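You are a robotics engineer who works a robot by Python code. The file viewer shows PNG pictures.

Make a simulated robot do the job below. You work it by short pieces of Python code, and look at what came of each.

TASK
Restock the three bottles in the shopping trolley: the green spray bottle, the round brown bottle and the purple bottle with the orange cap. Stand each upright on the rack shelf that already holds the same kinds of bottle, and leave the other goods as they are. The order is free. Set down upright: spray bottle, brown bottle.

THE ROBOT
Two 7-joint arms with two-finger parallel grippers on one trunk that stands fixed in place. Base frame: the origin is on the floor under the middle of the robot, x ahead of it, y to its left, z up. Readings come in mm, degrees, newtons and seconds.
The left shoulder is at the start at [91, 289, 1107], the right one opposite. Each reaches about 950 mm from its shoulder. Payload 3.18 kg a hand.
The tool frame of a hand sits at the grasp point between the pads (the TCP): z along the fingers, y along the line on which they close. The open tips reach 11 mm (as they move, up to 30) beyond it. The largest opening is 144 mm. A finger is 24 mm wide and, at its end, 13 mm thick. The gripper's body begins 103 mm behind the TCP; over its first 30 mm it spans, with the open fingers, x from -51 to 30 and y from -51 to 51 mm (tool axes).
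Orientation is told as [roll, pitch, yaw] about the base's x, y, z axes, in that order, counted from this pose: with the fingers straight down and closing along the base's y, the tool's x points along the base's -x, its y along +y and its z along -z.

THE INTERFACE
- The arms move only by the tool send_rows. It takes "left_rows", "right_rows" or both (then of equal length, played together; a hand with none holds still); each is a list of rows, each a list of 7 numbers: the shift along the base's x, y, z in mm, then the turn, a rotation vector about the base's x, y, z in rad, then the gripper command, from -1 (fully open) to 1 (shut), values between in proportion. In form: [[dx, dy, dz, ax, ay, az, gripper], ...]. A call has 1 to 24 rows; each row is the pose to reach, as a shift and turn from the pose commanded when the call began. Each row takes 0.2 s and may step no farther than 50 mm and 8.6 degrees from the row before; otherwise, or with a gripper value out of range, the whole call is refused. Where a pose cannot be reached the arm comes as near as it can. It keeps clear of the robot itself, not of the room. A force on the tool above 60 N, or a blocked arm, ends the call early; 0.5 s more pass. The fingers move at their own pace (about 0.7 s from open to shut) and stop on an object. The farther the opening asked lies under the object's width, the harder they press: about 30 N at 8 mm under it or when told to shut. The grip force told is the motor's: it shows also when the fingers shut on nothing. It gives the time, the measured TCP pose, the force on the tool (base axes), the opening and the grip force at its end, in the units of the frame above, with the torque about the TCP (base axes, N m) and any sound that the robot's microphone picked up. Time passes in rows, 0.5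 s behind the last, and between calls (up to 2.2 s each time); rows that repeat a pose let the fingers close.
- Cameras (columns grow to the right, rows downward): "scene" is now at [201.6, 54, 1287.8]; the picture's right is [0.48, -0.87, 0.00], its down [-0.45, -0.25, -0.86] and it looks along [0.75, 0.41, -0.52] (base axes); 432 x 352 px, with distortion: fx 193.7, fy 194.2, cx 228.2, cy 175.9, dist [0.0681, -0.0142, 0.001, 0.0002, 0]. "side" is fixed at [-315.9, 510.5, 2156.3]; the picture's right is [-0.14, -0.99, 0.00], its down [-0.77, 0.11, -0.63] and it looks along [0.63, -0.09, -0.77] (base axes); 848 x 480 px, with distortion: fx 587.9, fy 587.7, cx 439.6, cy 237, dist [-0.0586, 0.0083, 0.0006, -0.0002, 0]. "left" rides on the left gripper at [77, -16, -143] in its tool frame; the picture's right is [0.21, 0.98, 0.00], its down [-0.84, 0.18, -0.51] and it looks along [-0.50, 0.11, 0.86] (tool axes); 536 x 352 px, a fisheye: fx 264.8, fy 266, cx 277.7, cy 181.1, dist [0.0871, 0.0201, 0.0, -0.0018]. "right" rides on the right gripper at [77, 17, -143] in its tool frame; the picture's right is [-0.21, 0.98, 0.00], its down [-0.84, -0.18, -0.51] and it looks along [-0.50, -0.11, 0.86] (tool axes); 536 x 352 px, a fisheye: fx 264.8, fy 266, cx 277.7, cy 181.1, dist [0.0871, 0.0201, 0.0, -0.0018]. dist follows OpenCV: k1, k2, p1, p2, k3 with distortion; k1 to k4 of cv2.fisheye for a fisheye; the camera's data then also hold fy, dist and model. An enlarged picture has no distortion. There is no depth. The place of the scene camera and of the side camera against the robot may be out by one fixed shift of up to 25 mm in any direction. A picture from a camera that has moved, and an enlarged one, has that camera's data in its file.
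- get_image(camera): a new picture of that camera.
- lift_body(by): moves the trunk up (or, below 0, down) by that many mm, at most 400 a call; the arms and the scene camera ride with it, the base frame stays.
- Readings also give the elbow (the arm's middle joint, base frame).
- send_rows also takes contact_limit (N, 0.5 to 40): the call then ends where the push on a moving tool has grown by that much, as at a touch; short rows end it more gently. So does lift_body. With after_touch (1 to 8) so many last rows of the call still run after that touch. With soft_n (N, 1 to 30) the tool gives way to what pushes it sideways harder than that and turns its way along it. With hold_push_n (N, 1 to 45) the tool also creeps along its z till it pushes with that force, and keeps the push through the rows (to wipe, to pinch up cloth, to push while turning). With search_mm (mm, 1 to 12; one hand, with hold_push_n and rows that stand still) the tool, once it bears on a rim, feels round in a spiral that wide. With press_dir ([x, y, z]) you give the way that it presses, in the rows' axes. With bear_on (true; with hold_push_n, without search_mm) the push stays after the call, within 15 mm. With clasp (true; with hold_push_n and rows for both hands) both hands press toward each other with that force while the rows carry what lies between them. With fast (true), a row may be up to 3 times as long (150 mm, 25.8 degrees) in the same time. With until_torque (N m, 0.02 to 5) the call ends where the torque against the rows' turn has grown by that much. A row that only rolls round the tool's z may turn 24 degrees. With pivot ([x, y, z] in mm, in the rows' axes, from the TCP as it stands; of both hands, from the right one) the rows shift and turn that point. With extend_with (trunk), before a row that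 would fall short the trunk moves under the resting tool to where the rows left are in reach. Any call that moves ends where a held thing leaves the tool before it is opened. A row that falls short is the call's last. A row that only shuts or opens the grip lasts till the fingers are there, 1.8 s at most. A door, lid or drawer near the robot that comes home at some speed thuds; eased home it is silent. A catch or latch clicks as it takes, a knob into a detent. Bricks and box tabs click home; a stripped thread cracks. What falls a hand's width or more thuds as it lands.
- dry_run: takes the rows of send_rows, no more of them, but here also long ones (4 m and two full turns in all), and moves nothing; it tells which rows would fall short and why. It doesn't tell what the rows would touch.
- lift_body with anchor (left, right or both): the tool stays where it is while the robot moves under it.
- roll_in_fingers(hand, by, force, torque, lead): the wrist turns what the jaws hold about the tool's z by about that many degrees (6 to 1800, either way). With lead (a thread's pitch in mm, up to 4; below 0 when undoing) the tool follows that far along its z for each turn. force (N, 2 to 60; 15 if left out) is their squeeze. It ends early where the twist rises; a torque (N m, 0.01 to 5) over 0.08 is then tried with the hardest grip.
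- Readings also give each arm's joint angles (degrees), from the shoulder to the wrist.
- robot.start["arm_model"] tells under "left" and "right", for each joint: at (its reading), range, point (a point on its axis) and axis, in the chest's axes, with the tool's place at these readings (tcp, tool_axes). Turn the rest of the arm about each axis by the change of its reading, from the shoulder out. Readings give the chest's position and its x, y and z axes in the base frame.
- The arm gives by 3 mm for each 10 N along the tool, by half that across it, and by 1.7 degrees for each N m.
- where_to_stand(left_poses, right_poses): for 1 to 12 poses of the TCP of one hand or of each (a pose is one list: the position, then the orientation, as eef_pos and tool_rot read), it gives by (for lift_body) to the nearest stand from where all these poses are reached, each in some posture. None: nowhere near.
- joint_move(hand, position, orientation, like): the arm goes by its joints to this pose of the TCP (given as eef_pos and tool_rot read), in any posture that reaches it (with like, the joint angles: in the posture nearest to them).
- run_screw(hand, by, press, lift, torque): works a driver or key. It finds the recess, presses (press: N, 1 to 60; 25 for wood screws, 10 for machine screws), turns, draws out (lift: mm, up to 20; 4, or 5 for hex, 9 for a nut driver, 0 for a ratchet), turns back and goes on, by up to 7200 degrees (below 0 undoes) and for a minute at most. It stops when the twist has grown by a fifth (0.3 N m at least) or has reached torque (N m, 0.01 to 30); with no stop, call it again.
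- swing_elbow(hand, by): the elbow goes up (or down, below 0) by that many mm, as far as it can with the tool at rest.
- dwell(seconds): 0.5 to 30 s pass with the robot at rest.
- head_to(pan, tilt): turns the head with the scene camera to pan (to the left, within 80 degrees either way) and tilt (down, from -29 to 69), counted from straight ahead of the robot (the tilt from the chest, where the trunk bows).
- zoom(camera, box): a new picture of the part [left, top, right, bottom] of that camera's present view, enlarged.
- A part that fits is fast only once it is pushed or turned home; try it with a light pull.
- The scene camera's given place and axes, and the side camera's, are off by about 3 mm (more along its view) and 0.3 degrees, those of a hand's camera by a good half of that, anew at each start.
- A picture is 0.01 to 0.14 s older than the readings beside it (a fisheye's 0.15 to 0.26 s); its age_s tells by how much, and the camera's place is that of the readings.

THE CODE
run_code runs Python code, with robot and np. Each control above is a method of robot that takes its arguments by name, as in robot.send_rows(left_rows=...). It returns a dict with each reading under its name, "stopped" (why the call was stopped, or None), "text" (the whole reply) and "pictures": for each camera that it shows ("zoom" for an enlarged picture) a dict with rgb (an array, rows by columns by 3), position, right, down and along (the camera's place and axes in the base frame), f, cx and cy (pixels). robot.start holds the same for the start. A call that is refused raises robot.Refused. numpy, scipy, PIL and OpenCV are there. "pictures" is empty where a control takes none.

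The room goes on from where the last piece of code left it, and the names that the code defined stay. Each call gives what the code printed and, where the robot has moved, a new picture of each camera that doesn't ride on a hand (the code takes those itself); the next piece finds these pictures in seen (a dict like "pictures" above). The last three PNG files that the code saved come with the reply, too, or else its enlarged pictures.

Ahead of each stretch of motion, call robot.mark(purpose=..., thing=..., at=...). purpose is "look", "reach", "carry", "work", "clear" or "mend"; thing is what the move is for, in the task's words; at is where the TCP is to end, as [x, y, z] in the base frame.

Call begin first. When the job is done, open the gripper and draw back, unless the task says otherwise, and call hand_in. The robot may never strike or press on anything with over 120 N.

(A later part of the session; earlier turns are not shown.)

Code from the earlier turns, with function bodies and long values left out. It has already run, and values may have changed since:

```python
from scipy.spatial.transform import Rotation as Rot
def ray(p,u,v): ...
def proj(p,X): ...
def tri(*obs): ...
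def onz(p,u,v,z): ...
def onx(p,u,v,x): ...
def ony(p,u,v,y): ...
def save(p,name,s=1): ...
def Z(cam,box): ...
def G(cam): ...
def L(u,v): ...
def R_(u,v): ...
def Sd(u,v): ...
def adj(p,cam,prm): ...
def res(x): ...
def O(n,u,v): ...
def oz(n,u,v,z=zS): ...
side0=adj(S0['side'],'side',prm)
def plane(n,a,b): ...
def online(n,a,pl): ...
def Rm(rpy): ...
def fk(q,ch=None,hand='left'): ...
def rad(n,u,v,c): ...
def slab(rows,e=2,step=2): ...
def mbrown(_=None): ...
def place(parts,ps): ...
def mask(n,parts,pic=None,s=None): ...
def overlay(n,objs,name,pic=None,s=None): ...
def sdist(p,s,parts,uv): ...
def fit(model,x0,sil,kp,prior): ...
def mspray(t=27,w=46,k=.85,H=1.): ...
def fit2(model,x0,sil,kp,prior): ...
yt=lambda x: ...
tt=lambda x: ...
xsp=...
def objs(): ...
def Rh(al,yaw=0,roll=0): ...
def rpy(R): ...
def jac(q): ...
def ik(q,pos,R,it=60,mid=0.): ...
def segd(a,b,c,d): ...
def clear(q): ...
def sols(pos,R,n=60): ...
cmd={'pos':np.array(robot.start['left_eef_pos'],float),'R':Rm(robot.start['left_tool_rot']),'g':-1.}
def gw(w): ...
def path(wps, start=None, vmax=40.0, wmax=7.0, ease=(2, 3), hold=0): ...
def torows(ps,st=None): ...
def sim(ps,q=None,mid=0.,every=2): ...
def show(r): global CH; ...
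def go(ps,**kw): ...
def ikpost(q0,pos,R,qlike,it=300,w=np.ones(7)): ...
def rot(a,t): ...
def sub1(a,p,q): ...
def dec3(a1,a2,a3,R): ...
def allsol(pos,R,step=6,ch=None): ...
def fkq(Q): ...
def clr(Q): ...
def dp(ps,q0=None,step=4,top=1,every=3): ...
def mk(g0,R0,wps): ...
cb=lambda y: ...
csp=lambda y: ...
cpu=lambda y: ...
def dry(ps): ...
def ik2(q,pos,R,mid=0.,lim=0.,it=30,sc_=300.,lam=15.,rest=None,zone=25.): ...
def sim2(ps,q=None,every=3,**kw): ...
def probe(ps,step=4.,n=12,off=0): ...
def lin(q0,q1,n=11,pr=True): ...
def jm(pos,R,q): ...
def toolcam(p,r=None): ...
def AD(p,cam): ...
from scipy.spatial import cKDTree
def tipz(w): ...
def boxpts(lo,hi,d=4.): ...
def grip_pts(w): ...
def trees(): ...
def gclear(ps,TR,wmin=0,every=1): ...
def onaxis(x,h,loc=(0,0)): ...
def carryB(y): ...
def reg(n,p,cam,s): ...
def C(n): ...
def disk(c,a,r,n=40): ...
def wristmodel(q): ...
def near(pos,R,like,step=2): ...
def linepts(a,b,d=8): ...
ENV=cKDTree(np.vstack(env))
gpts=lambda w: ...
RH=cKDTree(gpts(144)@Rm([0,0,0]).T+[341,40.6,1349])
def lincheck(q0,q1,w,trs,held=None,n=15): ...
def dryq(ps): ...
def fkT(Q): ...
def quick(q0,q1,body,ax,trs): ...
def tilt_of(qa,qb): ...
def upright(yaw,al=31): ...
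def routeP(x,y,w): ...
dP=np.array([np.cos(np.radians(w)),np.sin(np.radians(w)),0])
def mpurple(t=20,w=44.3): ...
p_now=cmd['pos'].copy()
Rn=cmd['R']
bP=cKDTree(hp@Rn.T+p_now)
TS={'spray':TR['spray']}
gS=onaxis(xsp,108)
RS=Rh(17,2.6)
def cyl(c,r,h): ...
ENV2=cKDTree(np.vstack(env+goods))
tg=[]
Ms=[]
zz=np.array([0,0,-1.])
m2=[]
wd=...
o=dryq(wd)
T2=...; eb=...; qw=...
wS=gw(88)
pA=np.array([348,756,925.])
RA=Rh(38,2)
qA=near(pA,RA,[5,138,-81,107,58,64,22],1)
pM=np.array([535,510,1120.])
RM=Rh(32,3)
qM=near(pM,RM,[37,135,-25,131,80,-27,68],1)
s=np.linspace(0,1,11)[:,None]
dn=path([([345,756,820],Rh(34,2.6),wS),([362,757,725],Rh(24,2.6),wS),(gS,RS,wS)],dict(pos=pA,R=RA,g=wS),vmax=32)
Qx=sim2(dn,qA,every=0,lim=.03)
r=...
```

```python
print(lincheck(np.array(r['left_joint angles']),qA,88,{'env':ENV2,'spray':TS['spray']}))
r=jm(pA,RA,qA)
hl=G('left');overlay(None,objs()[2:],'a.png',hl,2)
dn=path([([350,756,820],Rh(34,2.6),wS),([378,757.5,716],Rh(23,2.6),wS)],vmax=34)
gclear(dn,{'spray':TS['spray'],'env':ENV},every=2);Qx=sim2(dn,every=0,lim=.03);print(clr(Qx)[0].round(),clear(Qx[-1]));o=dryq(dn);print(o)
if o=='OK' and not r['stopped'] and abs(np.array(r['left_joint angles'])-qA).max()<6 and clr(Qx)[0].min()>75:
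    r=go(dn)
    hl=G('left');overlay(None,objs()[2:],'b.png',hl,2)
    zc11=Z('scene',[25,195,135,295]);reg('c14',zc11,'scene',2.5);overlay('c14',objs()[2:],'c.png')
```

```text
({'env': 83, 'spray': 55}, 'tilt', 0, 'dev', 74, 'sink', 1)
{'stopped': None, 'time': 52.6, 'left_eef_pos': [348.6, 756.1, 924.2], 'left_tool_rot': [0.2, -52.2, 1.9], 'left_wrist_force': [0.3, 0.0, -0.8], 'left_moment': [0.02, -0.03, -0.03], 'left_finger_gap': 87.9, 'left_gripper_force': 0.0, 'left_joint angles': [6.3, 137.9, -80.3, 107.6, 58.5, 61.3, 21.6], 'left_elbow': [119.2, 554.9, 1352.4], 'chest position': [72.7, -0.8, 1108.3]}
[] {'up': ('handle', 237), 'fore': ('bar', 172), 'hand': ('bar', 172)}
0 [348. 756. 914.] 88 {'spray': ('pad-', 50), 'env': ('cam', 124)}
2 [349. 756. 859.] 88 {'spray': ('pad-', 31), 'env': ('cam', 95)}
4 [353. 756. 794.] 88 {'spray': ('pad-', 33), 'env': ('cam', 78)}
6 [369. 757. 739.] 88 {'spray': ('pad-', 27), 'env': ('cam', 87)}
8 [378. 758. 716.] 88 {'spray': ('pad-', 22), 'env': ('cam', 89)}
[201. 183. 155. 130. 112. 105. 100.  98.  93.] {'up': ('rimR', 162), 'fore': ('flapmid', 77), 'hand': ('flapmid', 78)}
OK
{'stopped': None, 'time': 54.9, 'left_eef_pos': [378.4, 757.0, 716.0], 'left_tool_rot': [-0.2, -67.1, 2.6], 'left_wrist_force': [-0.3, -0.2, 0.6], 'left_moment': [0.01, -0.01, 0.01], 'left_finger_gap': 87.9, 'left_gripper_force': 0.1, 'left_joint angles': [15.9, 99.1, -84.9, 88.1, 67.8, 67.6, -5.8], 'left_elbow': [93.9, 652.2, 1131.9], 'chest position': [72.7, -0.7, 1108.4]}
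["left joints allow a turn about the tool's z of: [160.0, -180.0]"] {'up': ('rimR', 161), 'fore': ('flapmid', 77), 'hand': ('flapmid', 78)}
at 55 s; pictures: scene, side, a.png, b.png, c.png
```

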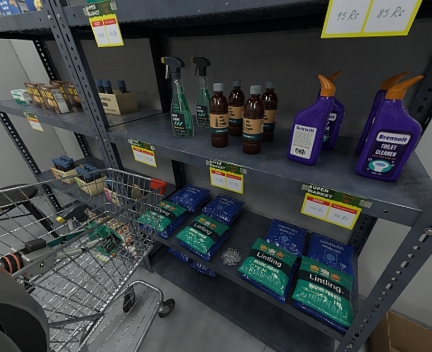

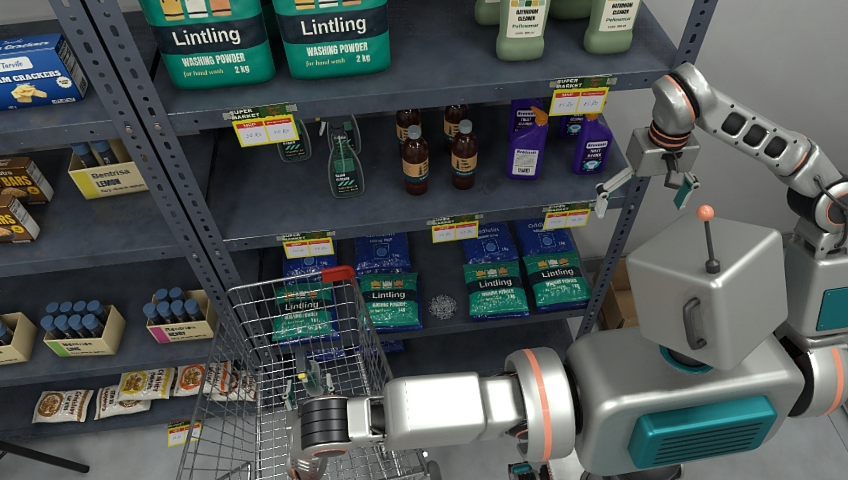

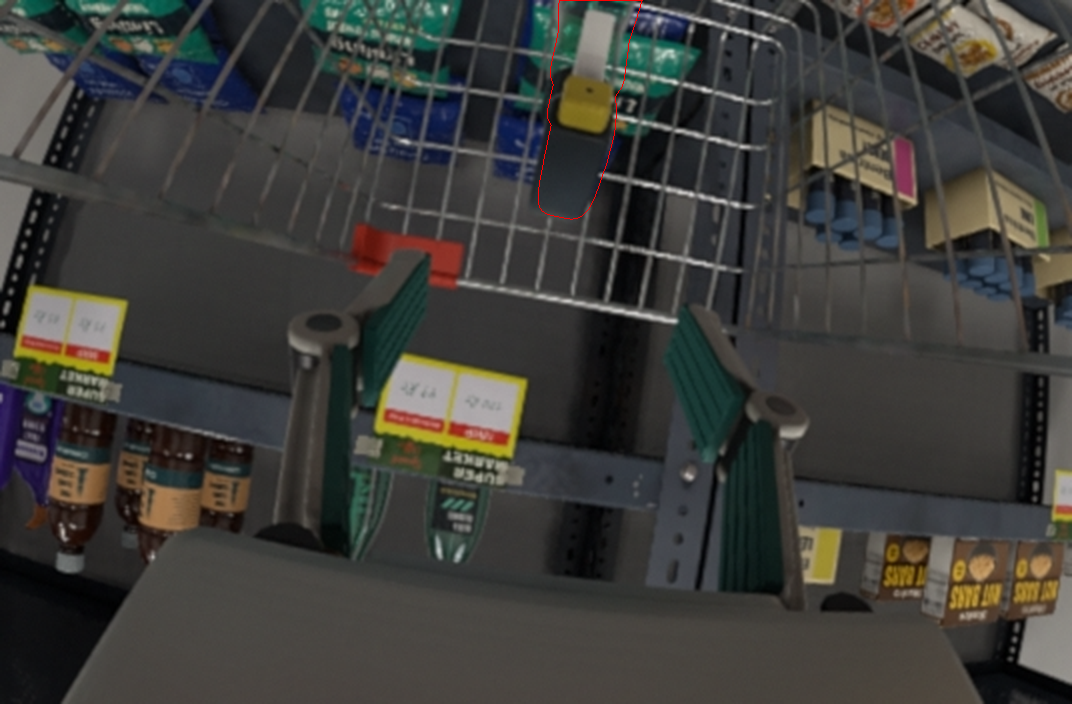

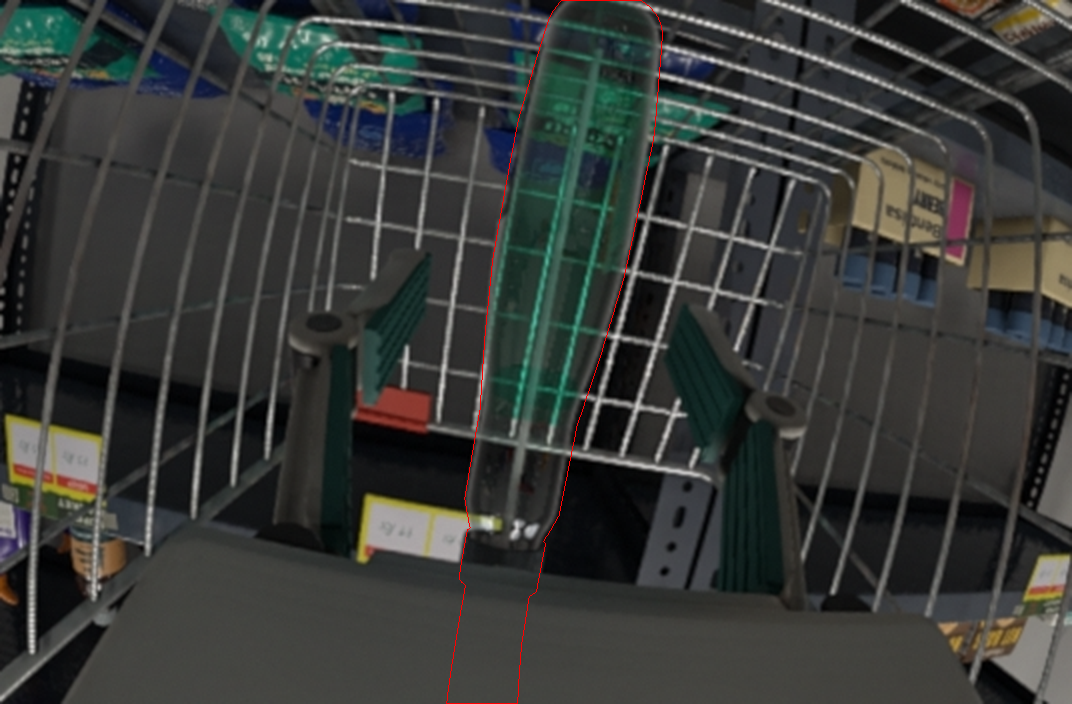

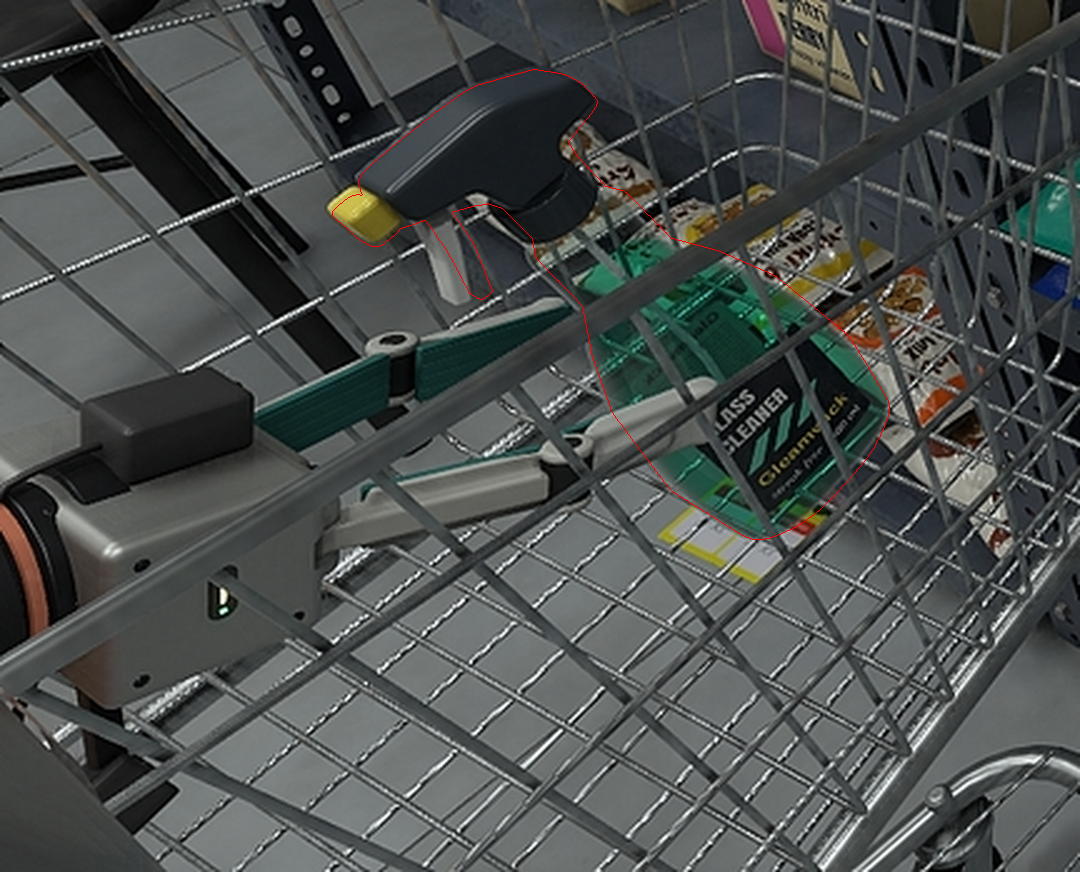

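```python
gS=onaxis(xsp,105);RS=Rh(17,2.6)
fin=path([(gS,RS,gw(82))],vmax=20,ease=(1,2));g_=gw(36)
lf=path([(gS+[-3,0,30],RS,g_,.7),([428,758,830],Rh(23,2.6),g_),([480,752,1010],Rh(28,2),g_),([585,746,1121],Rh(29.5,1),g_)],dict(pos=gS,R=RS,g=g_))
ins=path([([768,745,1120],Rh(29.5,1),g_),([770,745,1105],Rh(29.5,1),g_)],dict(pos=lf[-1][0],R=lf[-1][1],g=g_))
Qx=sim2(fin+lf+ins,every=3,lim=.05);o=dryq(fin+lf+ins);print(o)
if o=='OK':
    r=go(fin+[(gS,RS,gw(62)),(gS,RS,gw(50)),(gS,RS,g_)])
    hl=G('left');overlay(None,objs()[2:],'b.png',hl,2)
    zc11=Z('scene',[25,195,135,295]);reg('c14',zc11,'scene',2.5);overlay('c14',objs()[2:],'c.png')
```

```text
0 [385, 758, 712] [16, 98, -85, 87, 68, 68, -6] 0.1 el [94, 653, 1125] 91
3 [420, 759, 690] [18, 91, -82, 79, 67, 68, -6] 0.0 el [100, 652, 1078] 95
6 [422, 759, 713] [18, 94, -82, 83, 68, 68, -6] 0.0 el [97, 653, 1099] 101
9 [427, 758, 818] [19, 112, -78, 98, 70, 57, 2] 0.0 el [85, 637, 1213] 144
12 [448, 755, 928] [15, 128, -70, 104, 68, 50, 19] 0.0 el [90, 592, 1308] 215
15 [492, 751, 1030] [8, 141, -61, 102, 62, 50, 39] 0.0 el [122, 537, 1370] 240
18 [563, 747, 1104] [1, 147, -52, 91, 56, 49, 58] 0.0 el [163, 507, 1388] 246
21 [597, 746, 1121] [-2, 147, -47, 86, 52, 48, 65] 0.0 el [180, 507, 1383] 246
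24 [693, 745, 1121] [-18, 146, -38, 70, 53, 48, 76] 0.0 el [255, 507, 1347] 246
27 [769, 745, 1114] [-33, 146, -32, 51, 52, 51, 86] 0.0 el [317, 504, 1294] 193
28 [770, 745, 1105] [-34, 146, -31, 52, 52, 50, 85] 0.1 el [318, 506, 1292] 197
OK
{'stopped': None, 'time': 57.5, 'left_eef_pos': [426.2, 759.2, 685.6], 'left_tool_rot': [0.0, -73.0, 2.5], 'left_wrist_force': [0.7, 0.0, 0.4], 'left_moment': [-0.02, -0.02, 0.02], 'left_finger_gap': 49.7, 'left_gripper_force': 29.4, 'left_joint angles': [18.3, 89.3, -81.4, 77.9, 66.7, 67.9, -5.8], 'left_elbow': [101.1, 648.7, 1069.1], 'chest position': [72.7, -0.7, 1108.3]}
["left joints allow a turn about the tool's z of: [160.0, -170.0]"] {'up': ('rimR', 128), 'fore': ('flapmid', 97), 'hand': ('flapmid', 129)}
at 58 s; pictures: scene, side, b.png, c.png
```

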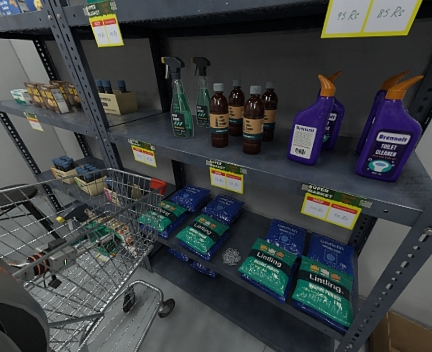

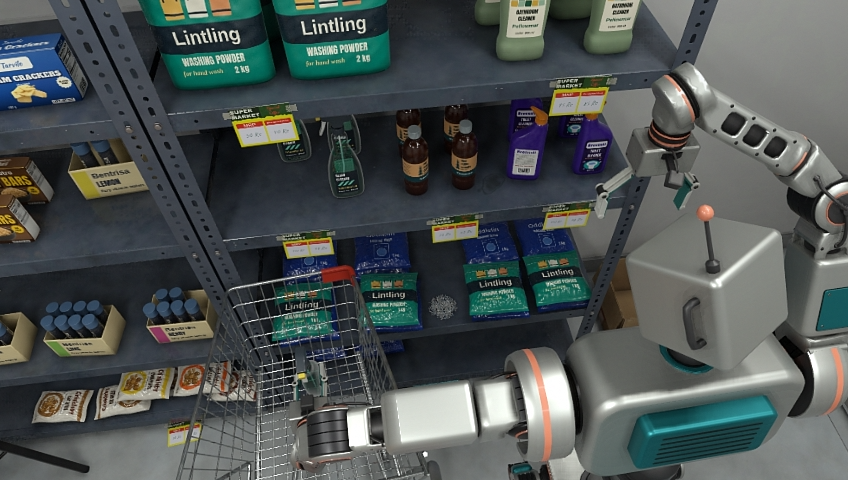

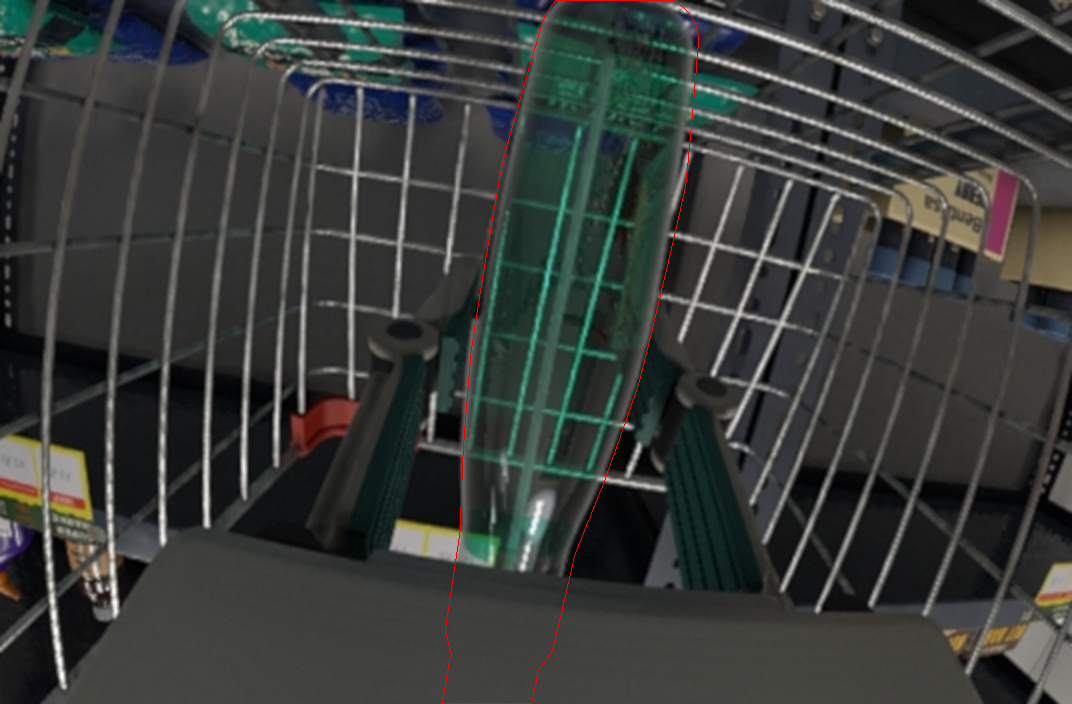

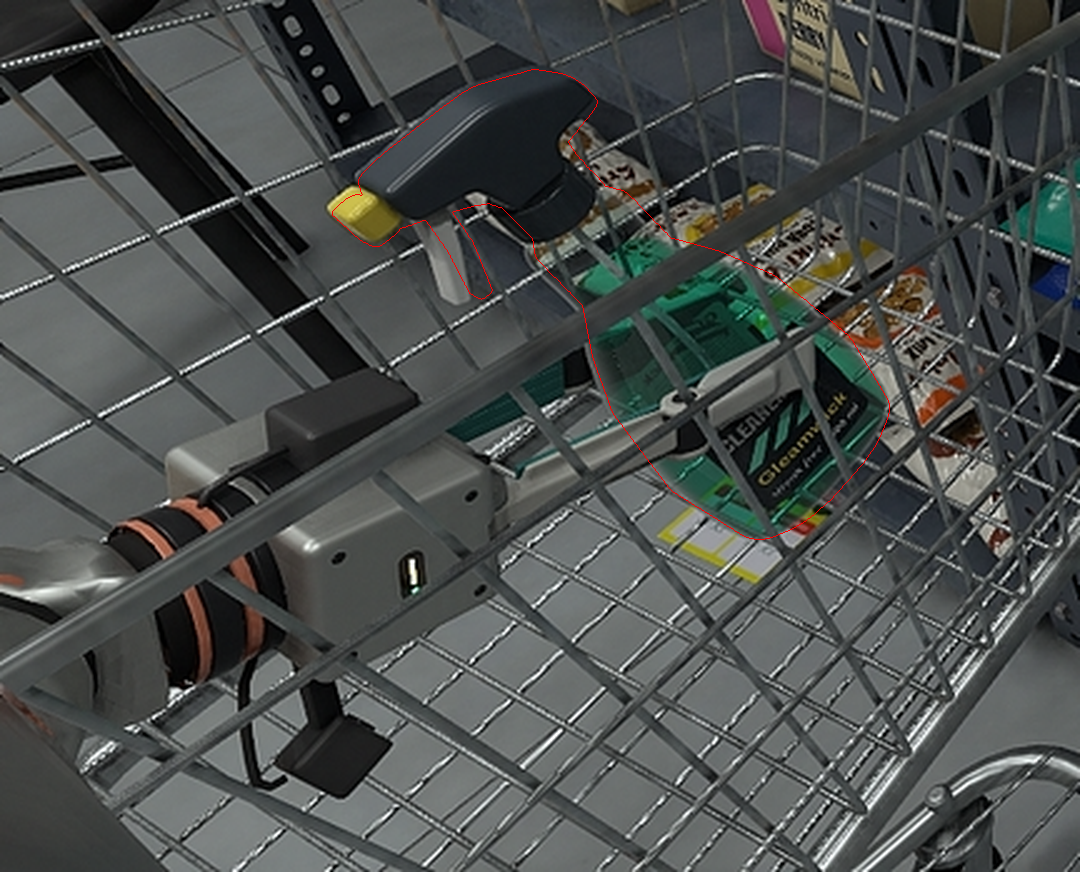

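```python
t_=np.array(r['left_eef_pos']);R_h=Rm(r['left_tool_rot'])
hp=(np.vstack([np.vstack(p) for p in objs()[2]])[::9]-t_)@R_h;hax=R_h.T@(onaxis(xsp,1)-onaxis(xsp,0));hbase=R_h.T@(xsp[:3]-t_)
lf=path([(gS+[-3,0,30],RS,g_,.7),([428,758,830],Rh(23,2.6),g_),([480,752,1010],Rh(28,2),g_),([585,746,1121],Rh(29.5,1),g_)])
X=np.vstack([hp,gpts(50)]);print([int(ENV2.query(X@R.T+p)[0].min()) for p,R,g in lf]);o=dryq(lf);print(o)
if o=='OK':
    robot.mark(purpose='carry',thing='green spray bottle',at=[770,745,1110])
    r=go(lf)
    hl=G('left');save(hl,'a.png',2)
    sc_now=G('scene');uv=proj(AD(sc_now,'scene'),cmd['pos'])[0];print(uv)
    zb1=Z('scene',[int(uv[0]-60),int(uv[1]-75),int(uv[0]+70),int(uv[1]+40)]);save(zb1,'b.png',2.5)
    uv=proj(side0,cmd['pos'])[0];zb2=Z('side',[int(uv[0]-80),int(uv[1]-90),int(uv[0]+80),int(uv[1]+45)]);save(zb2,'c.png',1.5)
```

```text
[72, 70, 60, 67, 101, 125, 130, 143, 147, 137, 120, 98, 74, 55, 43, 39]
OK
{'stopped': None, 'time': 61.8, 'left_eef_pos': [585.0, 745.3, 1120.5], 'left_tool_rot': [-0.2, -60.7, 1.2], 'left_wrist_force': [0.5, -0.2, -6.3], 'left_moment': [-0.04, 0.02, -0.01], 'left_finger_gap': 49.7, 'left_gripper_force': 28.8, 'left_joint angles': [7.3, 141.1, -43.9, 88.2, 40.7, 38.9, 73.8], 'left_elbow': [131.4, 536.6, 1374.3], 'chest position': [72.8, -0.3, 1108.8]}
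["left joints allow a turn about the tool's z of: [320.0, -100.0]"] {'up': ('handle', 241), 'fore': ('lipU', 317), 'hand': ('edge', 232)}
[107.07539229 112.86392058]
at 62 s; pictures: scene, side, a.png, b.png, c.png
```

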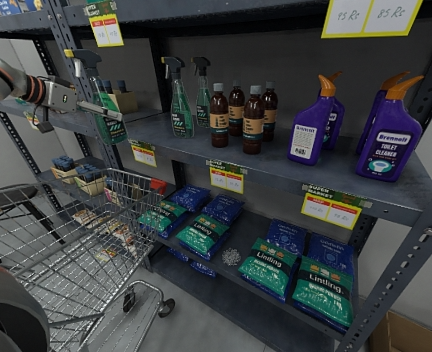

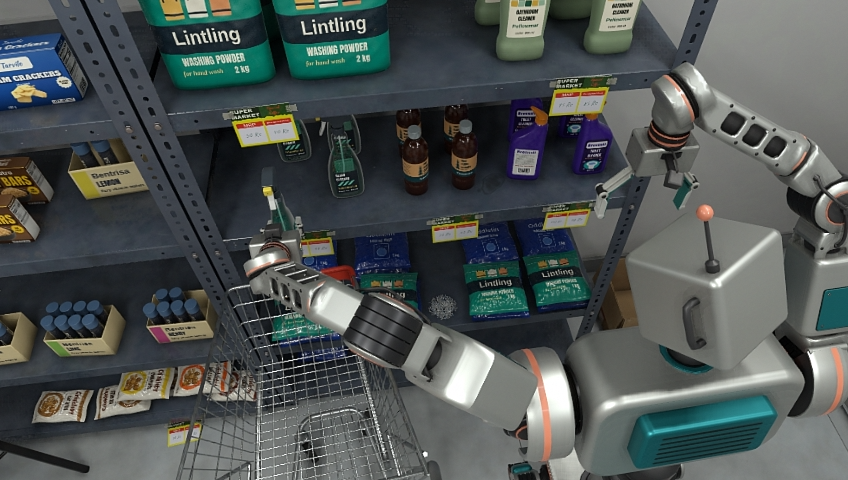

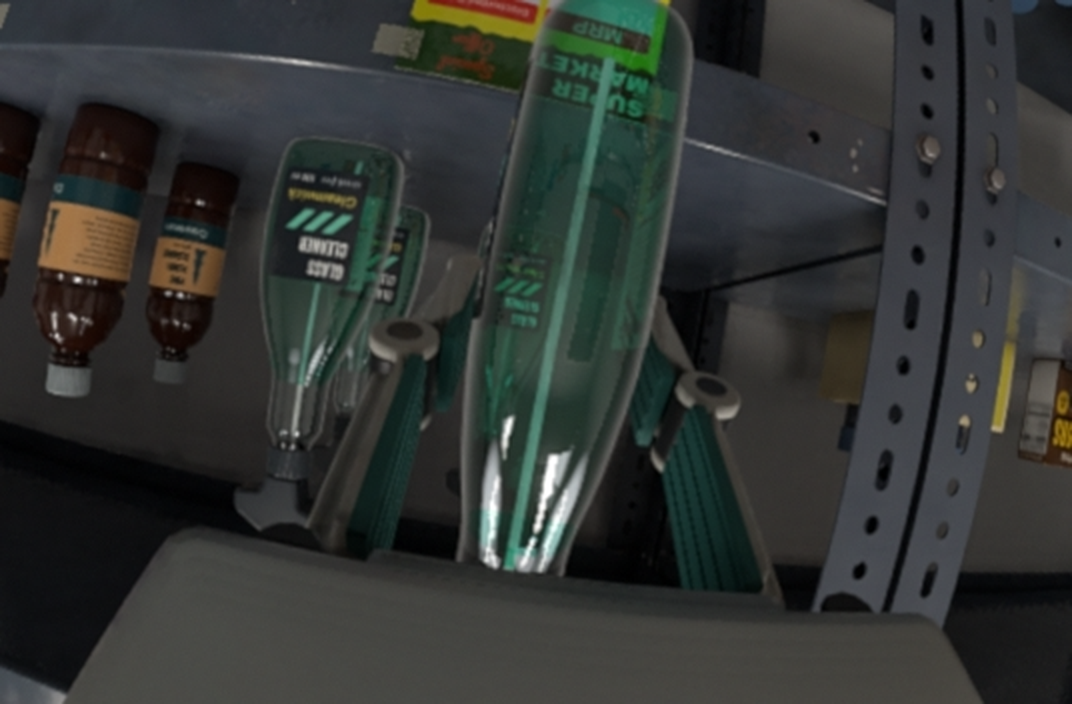

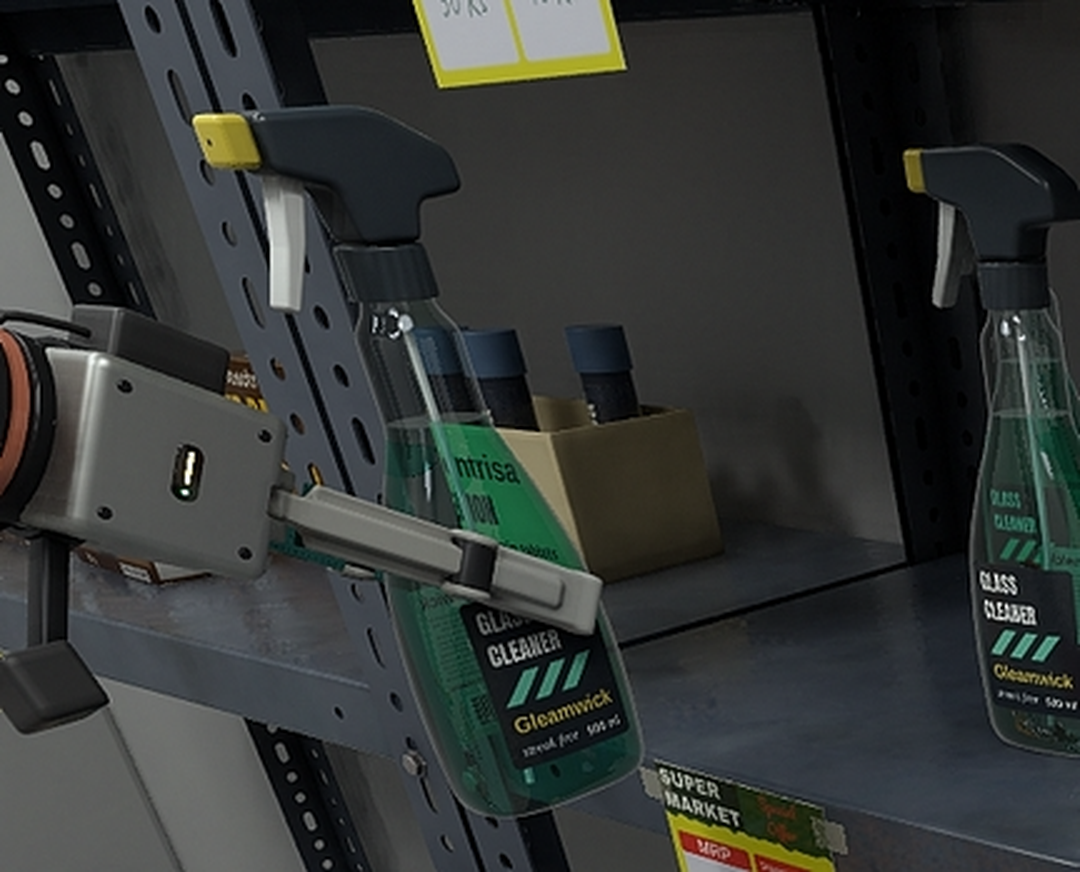

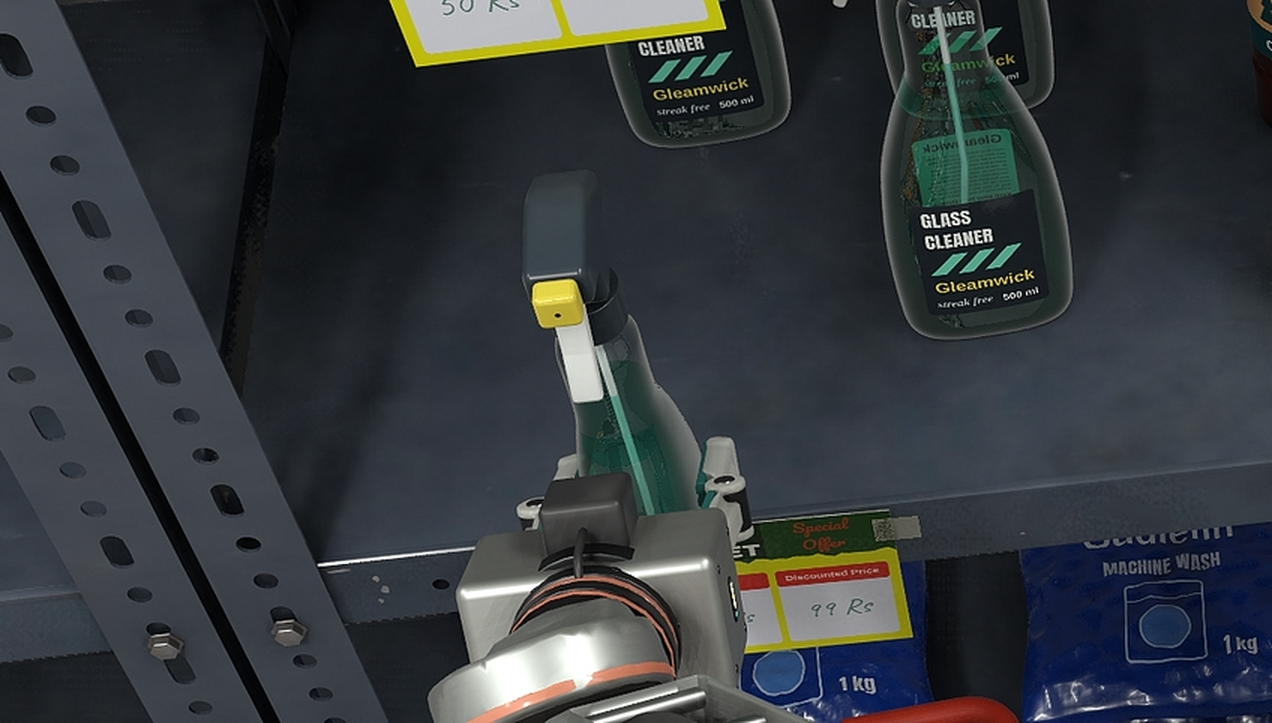

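```python
reg('b1',zb1,'scene',2.5);reg('b2',zb2,'side',1.5);reg('bh',hl,'left',2)
t_=np.array(r['left_eef_pos']);R_h=Rm(r['left_tool_rot'])
MS=mspray(xsp[6],xsp[7],xsp[8]/100,xsp[9]/100)
x0=np.r_[t_+R_h@hbase,0,0,181.];print(x0)
xh=fit(lambda a:MS,x0,
 {'b1':[(350,105),(458,170),(425,270),(349,285),(356,335),(465,335),(385,430),(385,560),(425,720),(470,805),(520,816),(642,760),(622,660),(555,510)],'b2':[(525,210),(595,180),(690,440),(573,400),(623,300)],'bh':[(520,90),(693,60),(480,280),(662,280),(460,440),(607,470)]},
 [((55*xsp[8]/100,0,274*xsp[9]/100),'b2',555,290),((55*xsp[8]/100,0,274*xsp[9]/100),'b1',222,114)],np.array([50,50,50,10,10,20]))
print(xh.round(1).tolist())
overlay('b1',[place(MS,xh)],'a.png')
print('tag',tri(O('b1',440,88),O('b2',416,67)),tri(O('b1',626,69),O('b2',725,28)))
print('head top',ony(*O('b1',350,105),xh[1]),'shelf spray top',onx(*O('b1',985,143),782),'base',ony(*O('b1',520,816),xh[1]-18))
print('nozzle',tri(O('b1',209,143),O('b2',557,315)),'trigger',tri(O('b1',284,311),O('b2',588,402)))
```

```text
[ 584.43481772  746.34630109 1016.99236958    0.            0.
  181.        ]
[ 5.850e+02  7.454e+02  1.019e+03  2.000e-01 -4.000e-01  1.819e+02] [  2.  -7.   2.  -5.  -3.   1.  -2.   0.   1.  -0.   2.  -3.   1.   2.
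  -1.  -4.   7.   2.   4.   0.   0.   0.  -0.  -2.   1.   0.  -0. -10.
  -2.   0.  -0.   0.   0.  -0.   0.]
[585.0, 745.4, 1019.0, 0.2, -0.4, 181.9]
tag (array([ 660. ,  801.2, 1303.5]), [0.4, 0.4]) (array([ 660.5,  677.5, 1308.2]), [0.2, 0.2])
head top [ 587.2  745.4 1296.1] shelf spray top [ 782.   606.7 1282.5] base [ 553.9  727.4 1021.5]
nozzle (array([ 532. ,  744.4, 1283.9]), [0.1, 0.1]) trigger (array([ 537.3,  744.8, 1228.8]), [0.5, 0.5])
at 62 s; pictures: a.png
```

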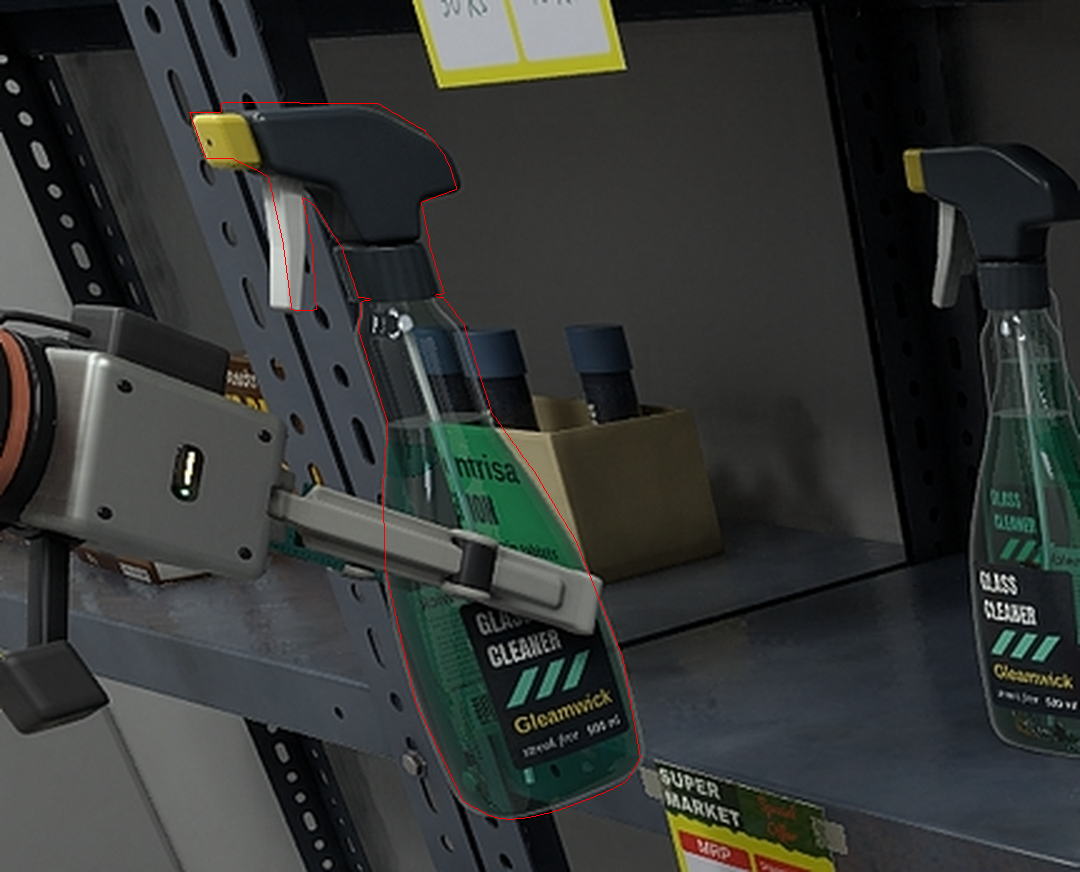

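```python
RSl=Rot.from_rotvec(np.radians([-.1,.2,0])).as_matrix()@cmd['R']
pe=np.array([776,745,1113.])
ins=path([([620,746,1119],RSl,g_),([745,745,1119],RSl,g_),(pe,RSl,g_)],vmax=26)
print([p.round(1).tolist() for p,R,g in ins]);o=dryq(ins+[(pe+[0,0,-13],RSl,g_)]);print(o)
if o=='OK':
    robot.mark(purpose='carry',thing='green spray bottle',at=[776,745,1107])
    r=go(ins)
    if not r['stopped']:
        r=go([(pe+[0,0,-d],RSl,g_) for d in (2.5,5,7,9,11,12.5)],contact_limit=5.5)
    hl=G('left');save(hl,'a.png',2)
    zb1=Z('scene',[90,30,230,160]);save(zb1,'b.png',2.5)
    zb2=Z('side',[200,90,400,250]);save(zb2,'c.png',1.5)
```

```text
[[593.5, 746.0, 1120.4], [610.5, 746.0, 1119.2], [636.1, 746.0, 1119.0], [661.6, 745.7, 1119.0], [687.2, 745.4, 1119.0], [712.8, 745.2, 1119.0], [738.3, 745.0, 1119.0], [757.4, 745.0, 1117.6], [769.8, 745.0, 1114.6], [776.0, 745.0, 1113.0]]
OK
{'stopped': None, 'time': 64.4, 'left_eef_pos': [774.6, 745.4, 1114.4], 'left_tool_rot': [-0.4, -60.5, 1.3], 'left_wrist_force': [0.4, -0.1, -5.2], 'left_moment': [0.02, 0.02, -0.04], 'left_finger_gap': 49.7, 'left_gripper_force': 28.9, 'left_joint angles': [-30.2, 138.5, -15.0, 49.5, 28.2, 42.8, 98.2], 'left_elbow': [290.4, 535.5, 1284.8], 'chest position': [72.3, 1.0, 1108.8]}
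["left joints allow a turn about the tool's z of: [310.0, -80.0]"] {'up': ('handle', 244), 'fore': ('lipU', 163), 'hand': ('edge', 160)}
{'stopped': "stopped in row 6 (left hand): the force on the tool changed by as much as was asked; the commanded pose now lies on the row's line, as far along as the tool got", 'time': 66.0, 'left_eef_pos': [776.1, 745.2, 1107.8], 'left_tool_rot': [-0.4, -60.2, 1.2], 'left_wrist_force': [1.9, -0.2, -2.1], 'left_moment': [-0.03, -0.02, 0.04], 'left_finger_gap': 49.7, 'left_gripper_force': 28.0, 'left_joint angles': [-31.0, 138.3, -14.5, 49.2, 28.4, 42.6, 98.0], 'left_elbow': [295.6, 536.4, 1281.1], 'chest position': [72.2, 0.6, 1108.7]}
["left joints allow a turn about the tool's z of: [310.0, -80.0]", "stopped in row 6 (left hand): the force on the tool changed by as much as was asked; the commanded pose now lies on the row's line, as far along as the tool got"] {'up': ('handle', 244), 'fore': ('lipU', 166), 'hand': ('edge', 155)}
at 66 s; pictures: scene, side, a.png, b.png, c.png
```

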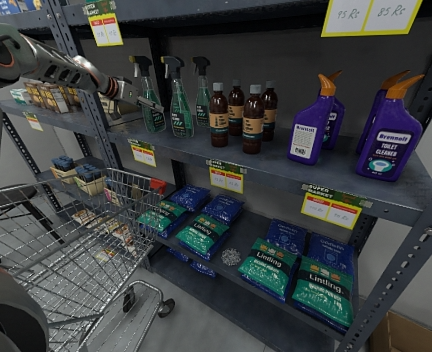

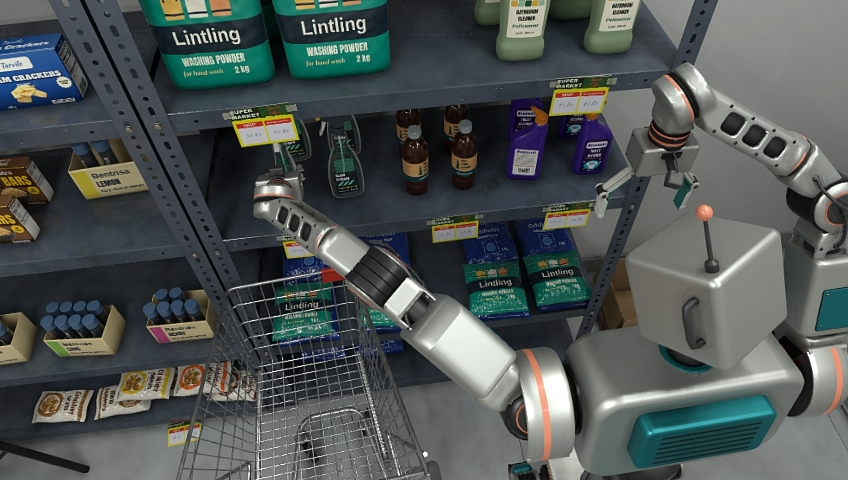

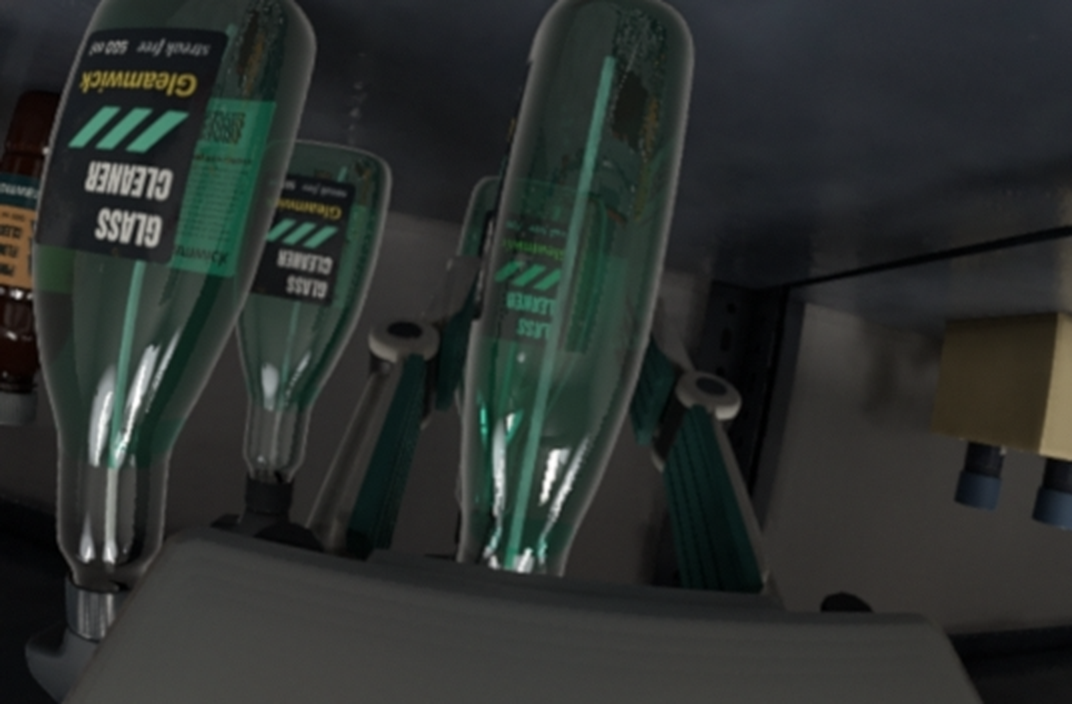

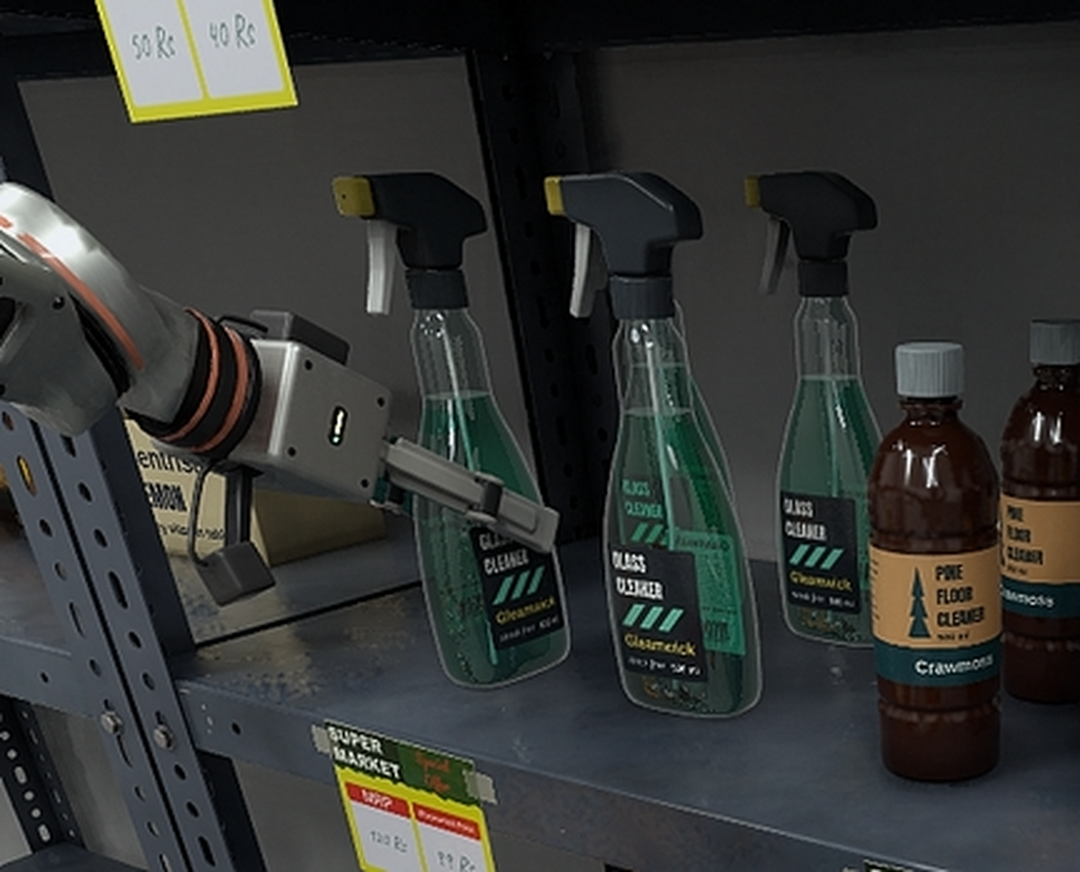

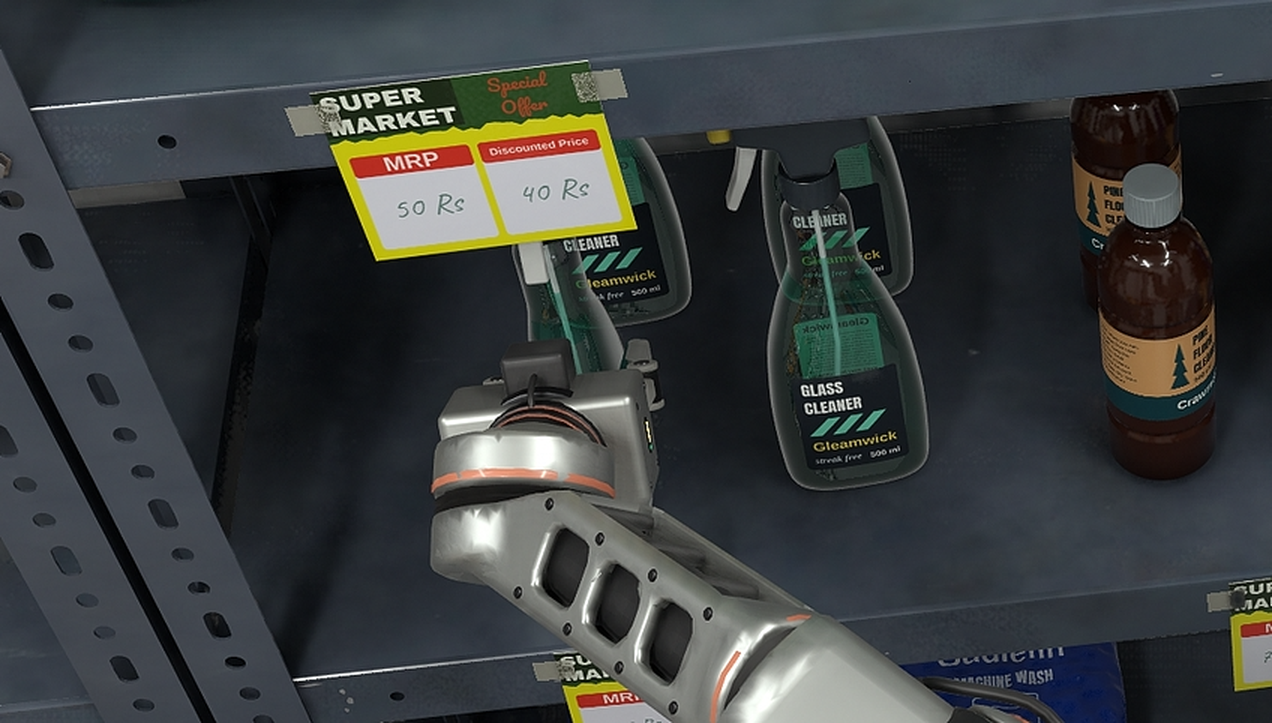

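```python
p_now=cmd['pos'].copy();Rn=cmd['R'];wS=gw(88)
wd=path([(p_now+[-70,-1,3],Rn,wS,.8),(p_now+[-140,-3,10],Rn,gw(95)),([535,735,1135],Rn,-1.)],dict(pos=p_now,R=Rn,g=wS),vmax=36)
gclear(wd,{'s':cKDTree(hp@Rn.T+p_now),'env':ENV2},every=2);Qx=sim2(wd,every=0,lim=.03);print(clr(Qx)[0].round());o=dryq(wd);print(o)
if o=='OK':
    robot.mark(purpose='clear',thing='green spray bottle',at=[535,735,1135])
    r=go([(p_now,Rn,gw(58)),(p_now,Rn,gw(76)),(p_now,Rn,wS)]+wd)
    zf1=Z('scene',[115,45,295,170]);save(zf1,'a.png',2.5)
    zf2=Z('scene',[270,55,432,195]);save(zf2,'b.png',2.5)
    zf3=Z('side',[200,80,640,270]);save(zf3,'c.png',1.5)
```

```text
0 [ 767.  745. 1108.] 88 {'s': ('pad+', 18), 'env': ('link-', 21)}
2 [ 720.  744. 1110.] 88 {'s': ('pad+', 25), 'env': ('pad-', 32)}
4 [ 654.  743. 1116.] 92 {'s': ('pad+', 69), 'env': ('pad-', 75)}
6 [ 586.  739. 1125.] 112 {'s': ('pad+', 137), 'env': ('pad-', 116)}
8 [ 543.  736. 1133.] 138 {'s': ('pad+', 187), 'env': ('pad+', 141)}
9 [ 535.  735. 1135.] 144 {'s': ('pad+', 198), 'env': ('pad+', 147)}
[203. 216. 239. 242. 240. 238. 236. 235. 233. 233.]
OK
{'stopped': None, 'time': 70.6, 'left_eef_pos': [534.1, 735.4, 1135.2], 'left_tool_rot': [-0.3, -60.4, 1.5], 'left_wrist_force': [-0.2, 0.4, 0.9], 'left_moment': [0.01, 0.0, -0.02], 'left_finger_gap': 143.7, 'left_gripper_force': 0.0, 'left_joint angles': [23.0, 140.2, -47.4, 95.0, 23.1, 34.3, 86.6], 'left_elbow': [61.5, 541.1, 1368.5], 'chest position': [72.0, 0.6, 1108.8]}
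["left joints allow a turn about the tool's z of: [320.0, -100.0]"] {'up': ('handle', 233), 'fore': ('lipU', 360), 'hand': ('lipU', 279)}
at 71 s; pictures: scene, side, a.png, b.png, c.png
```

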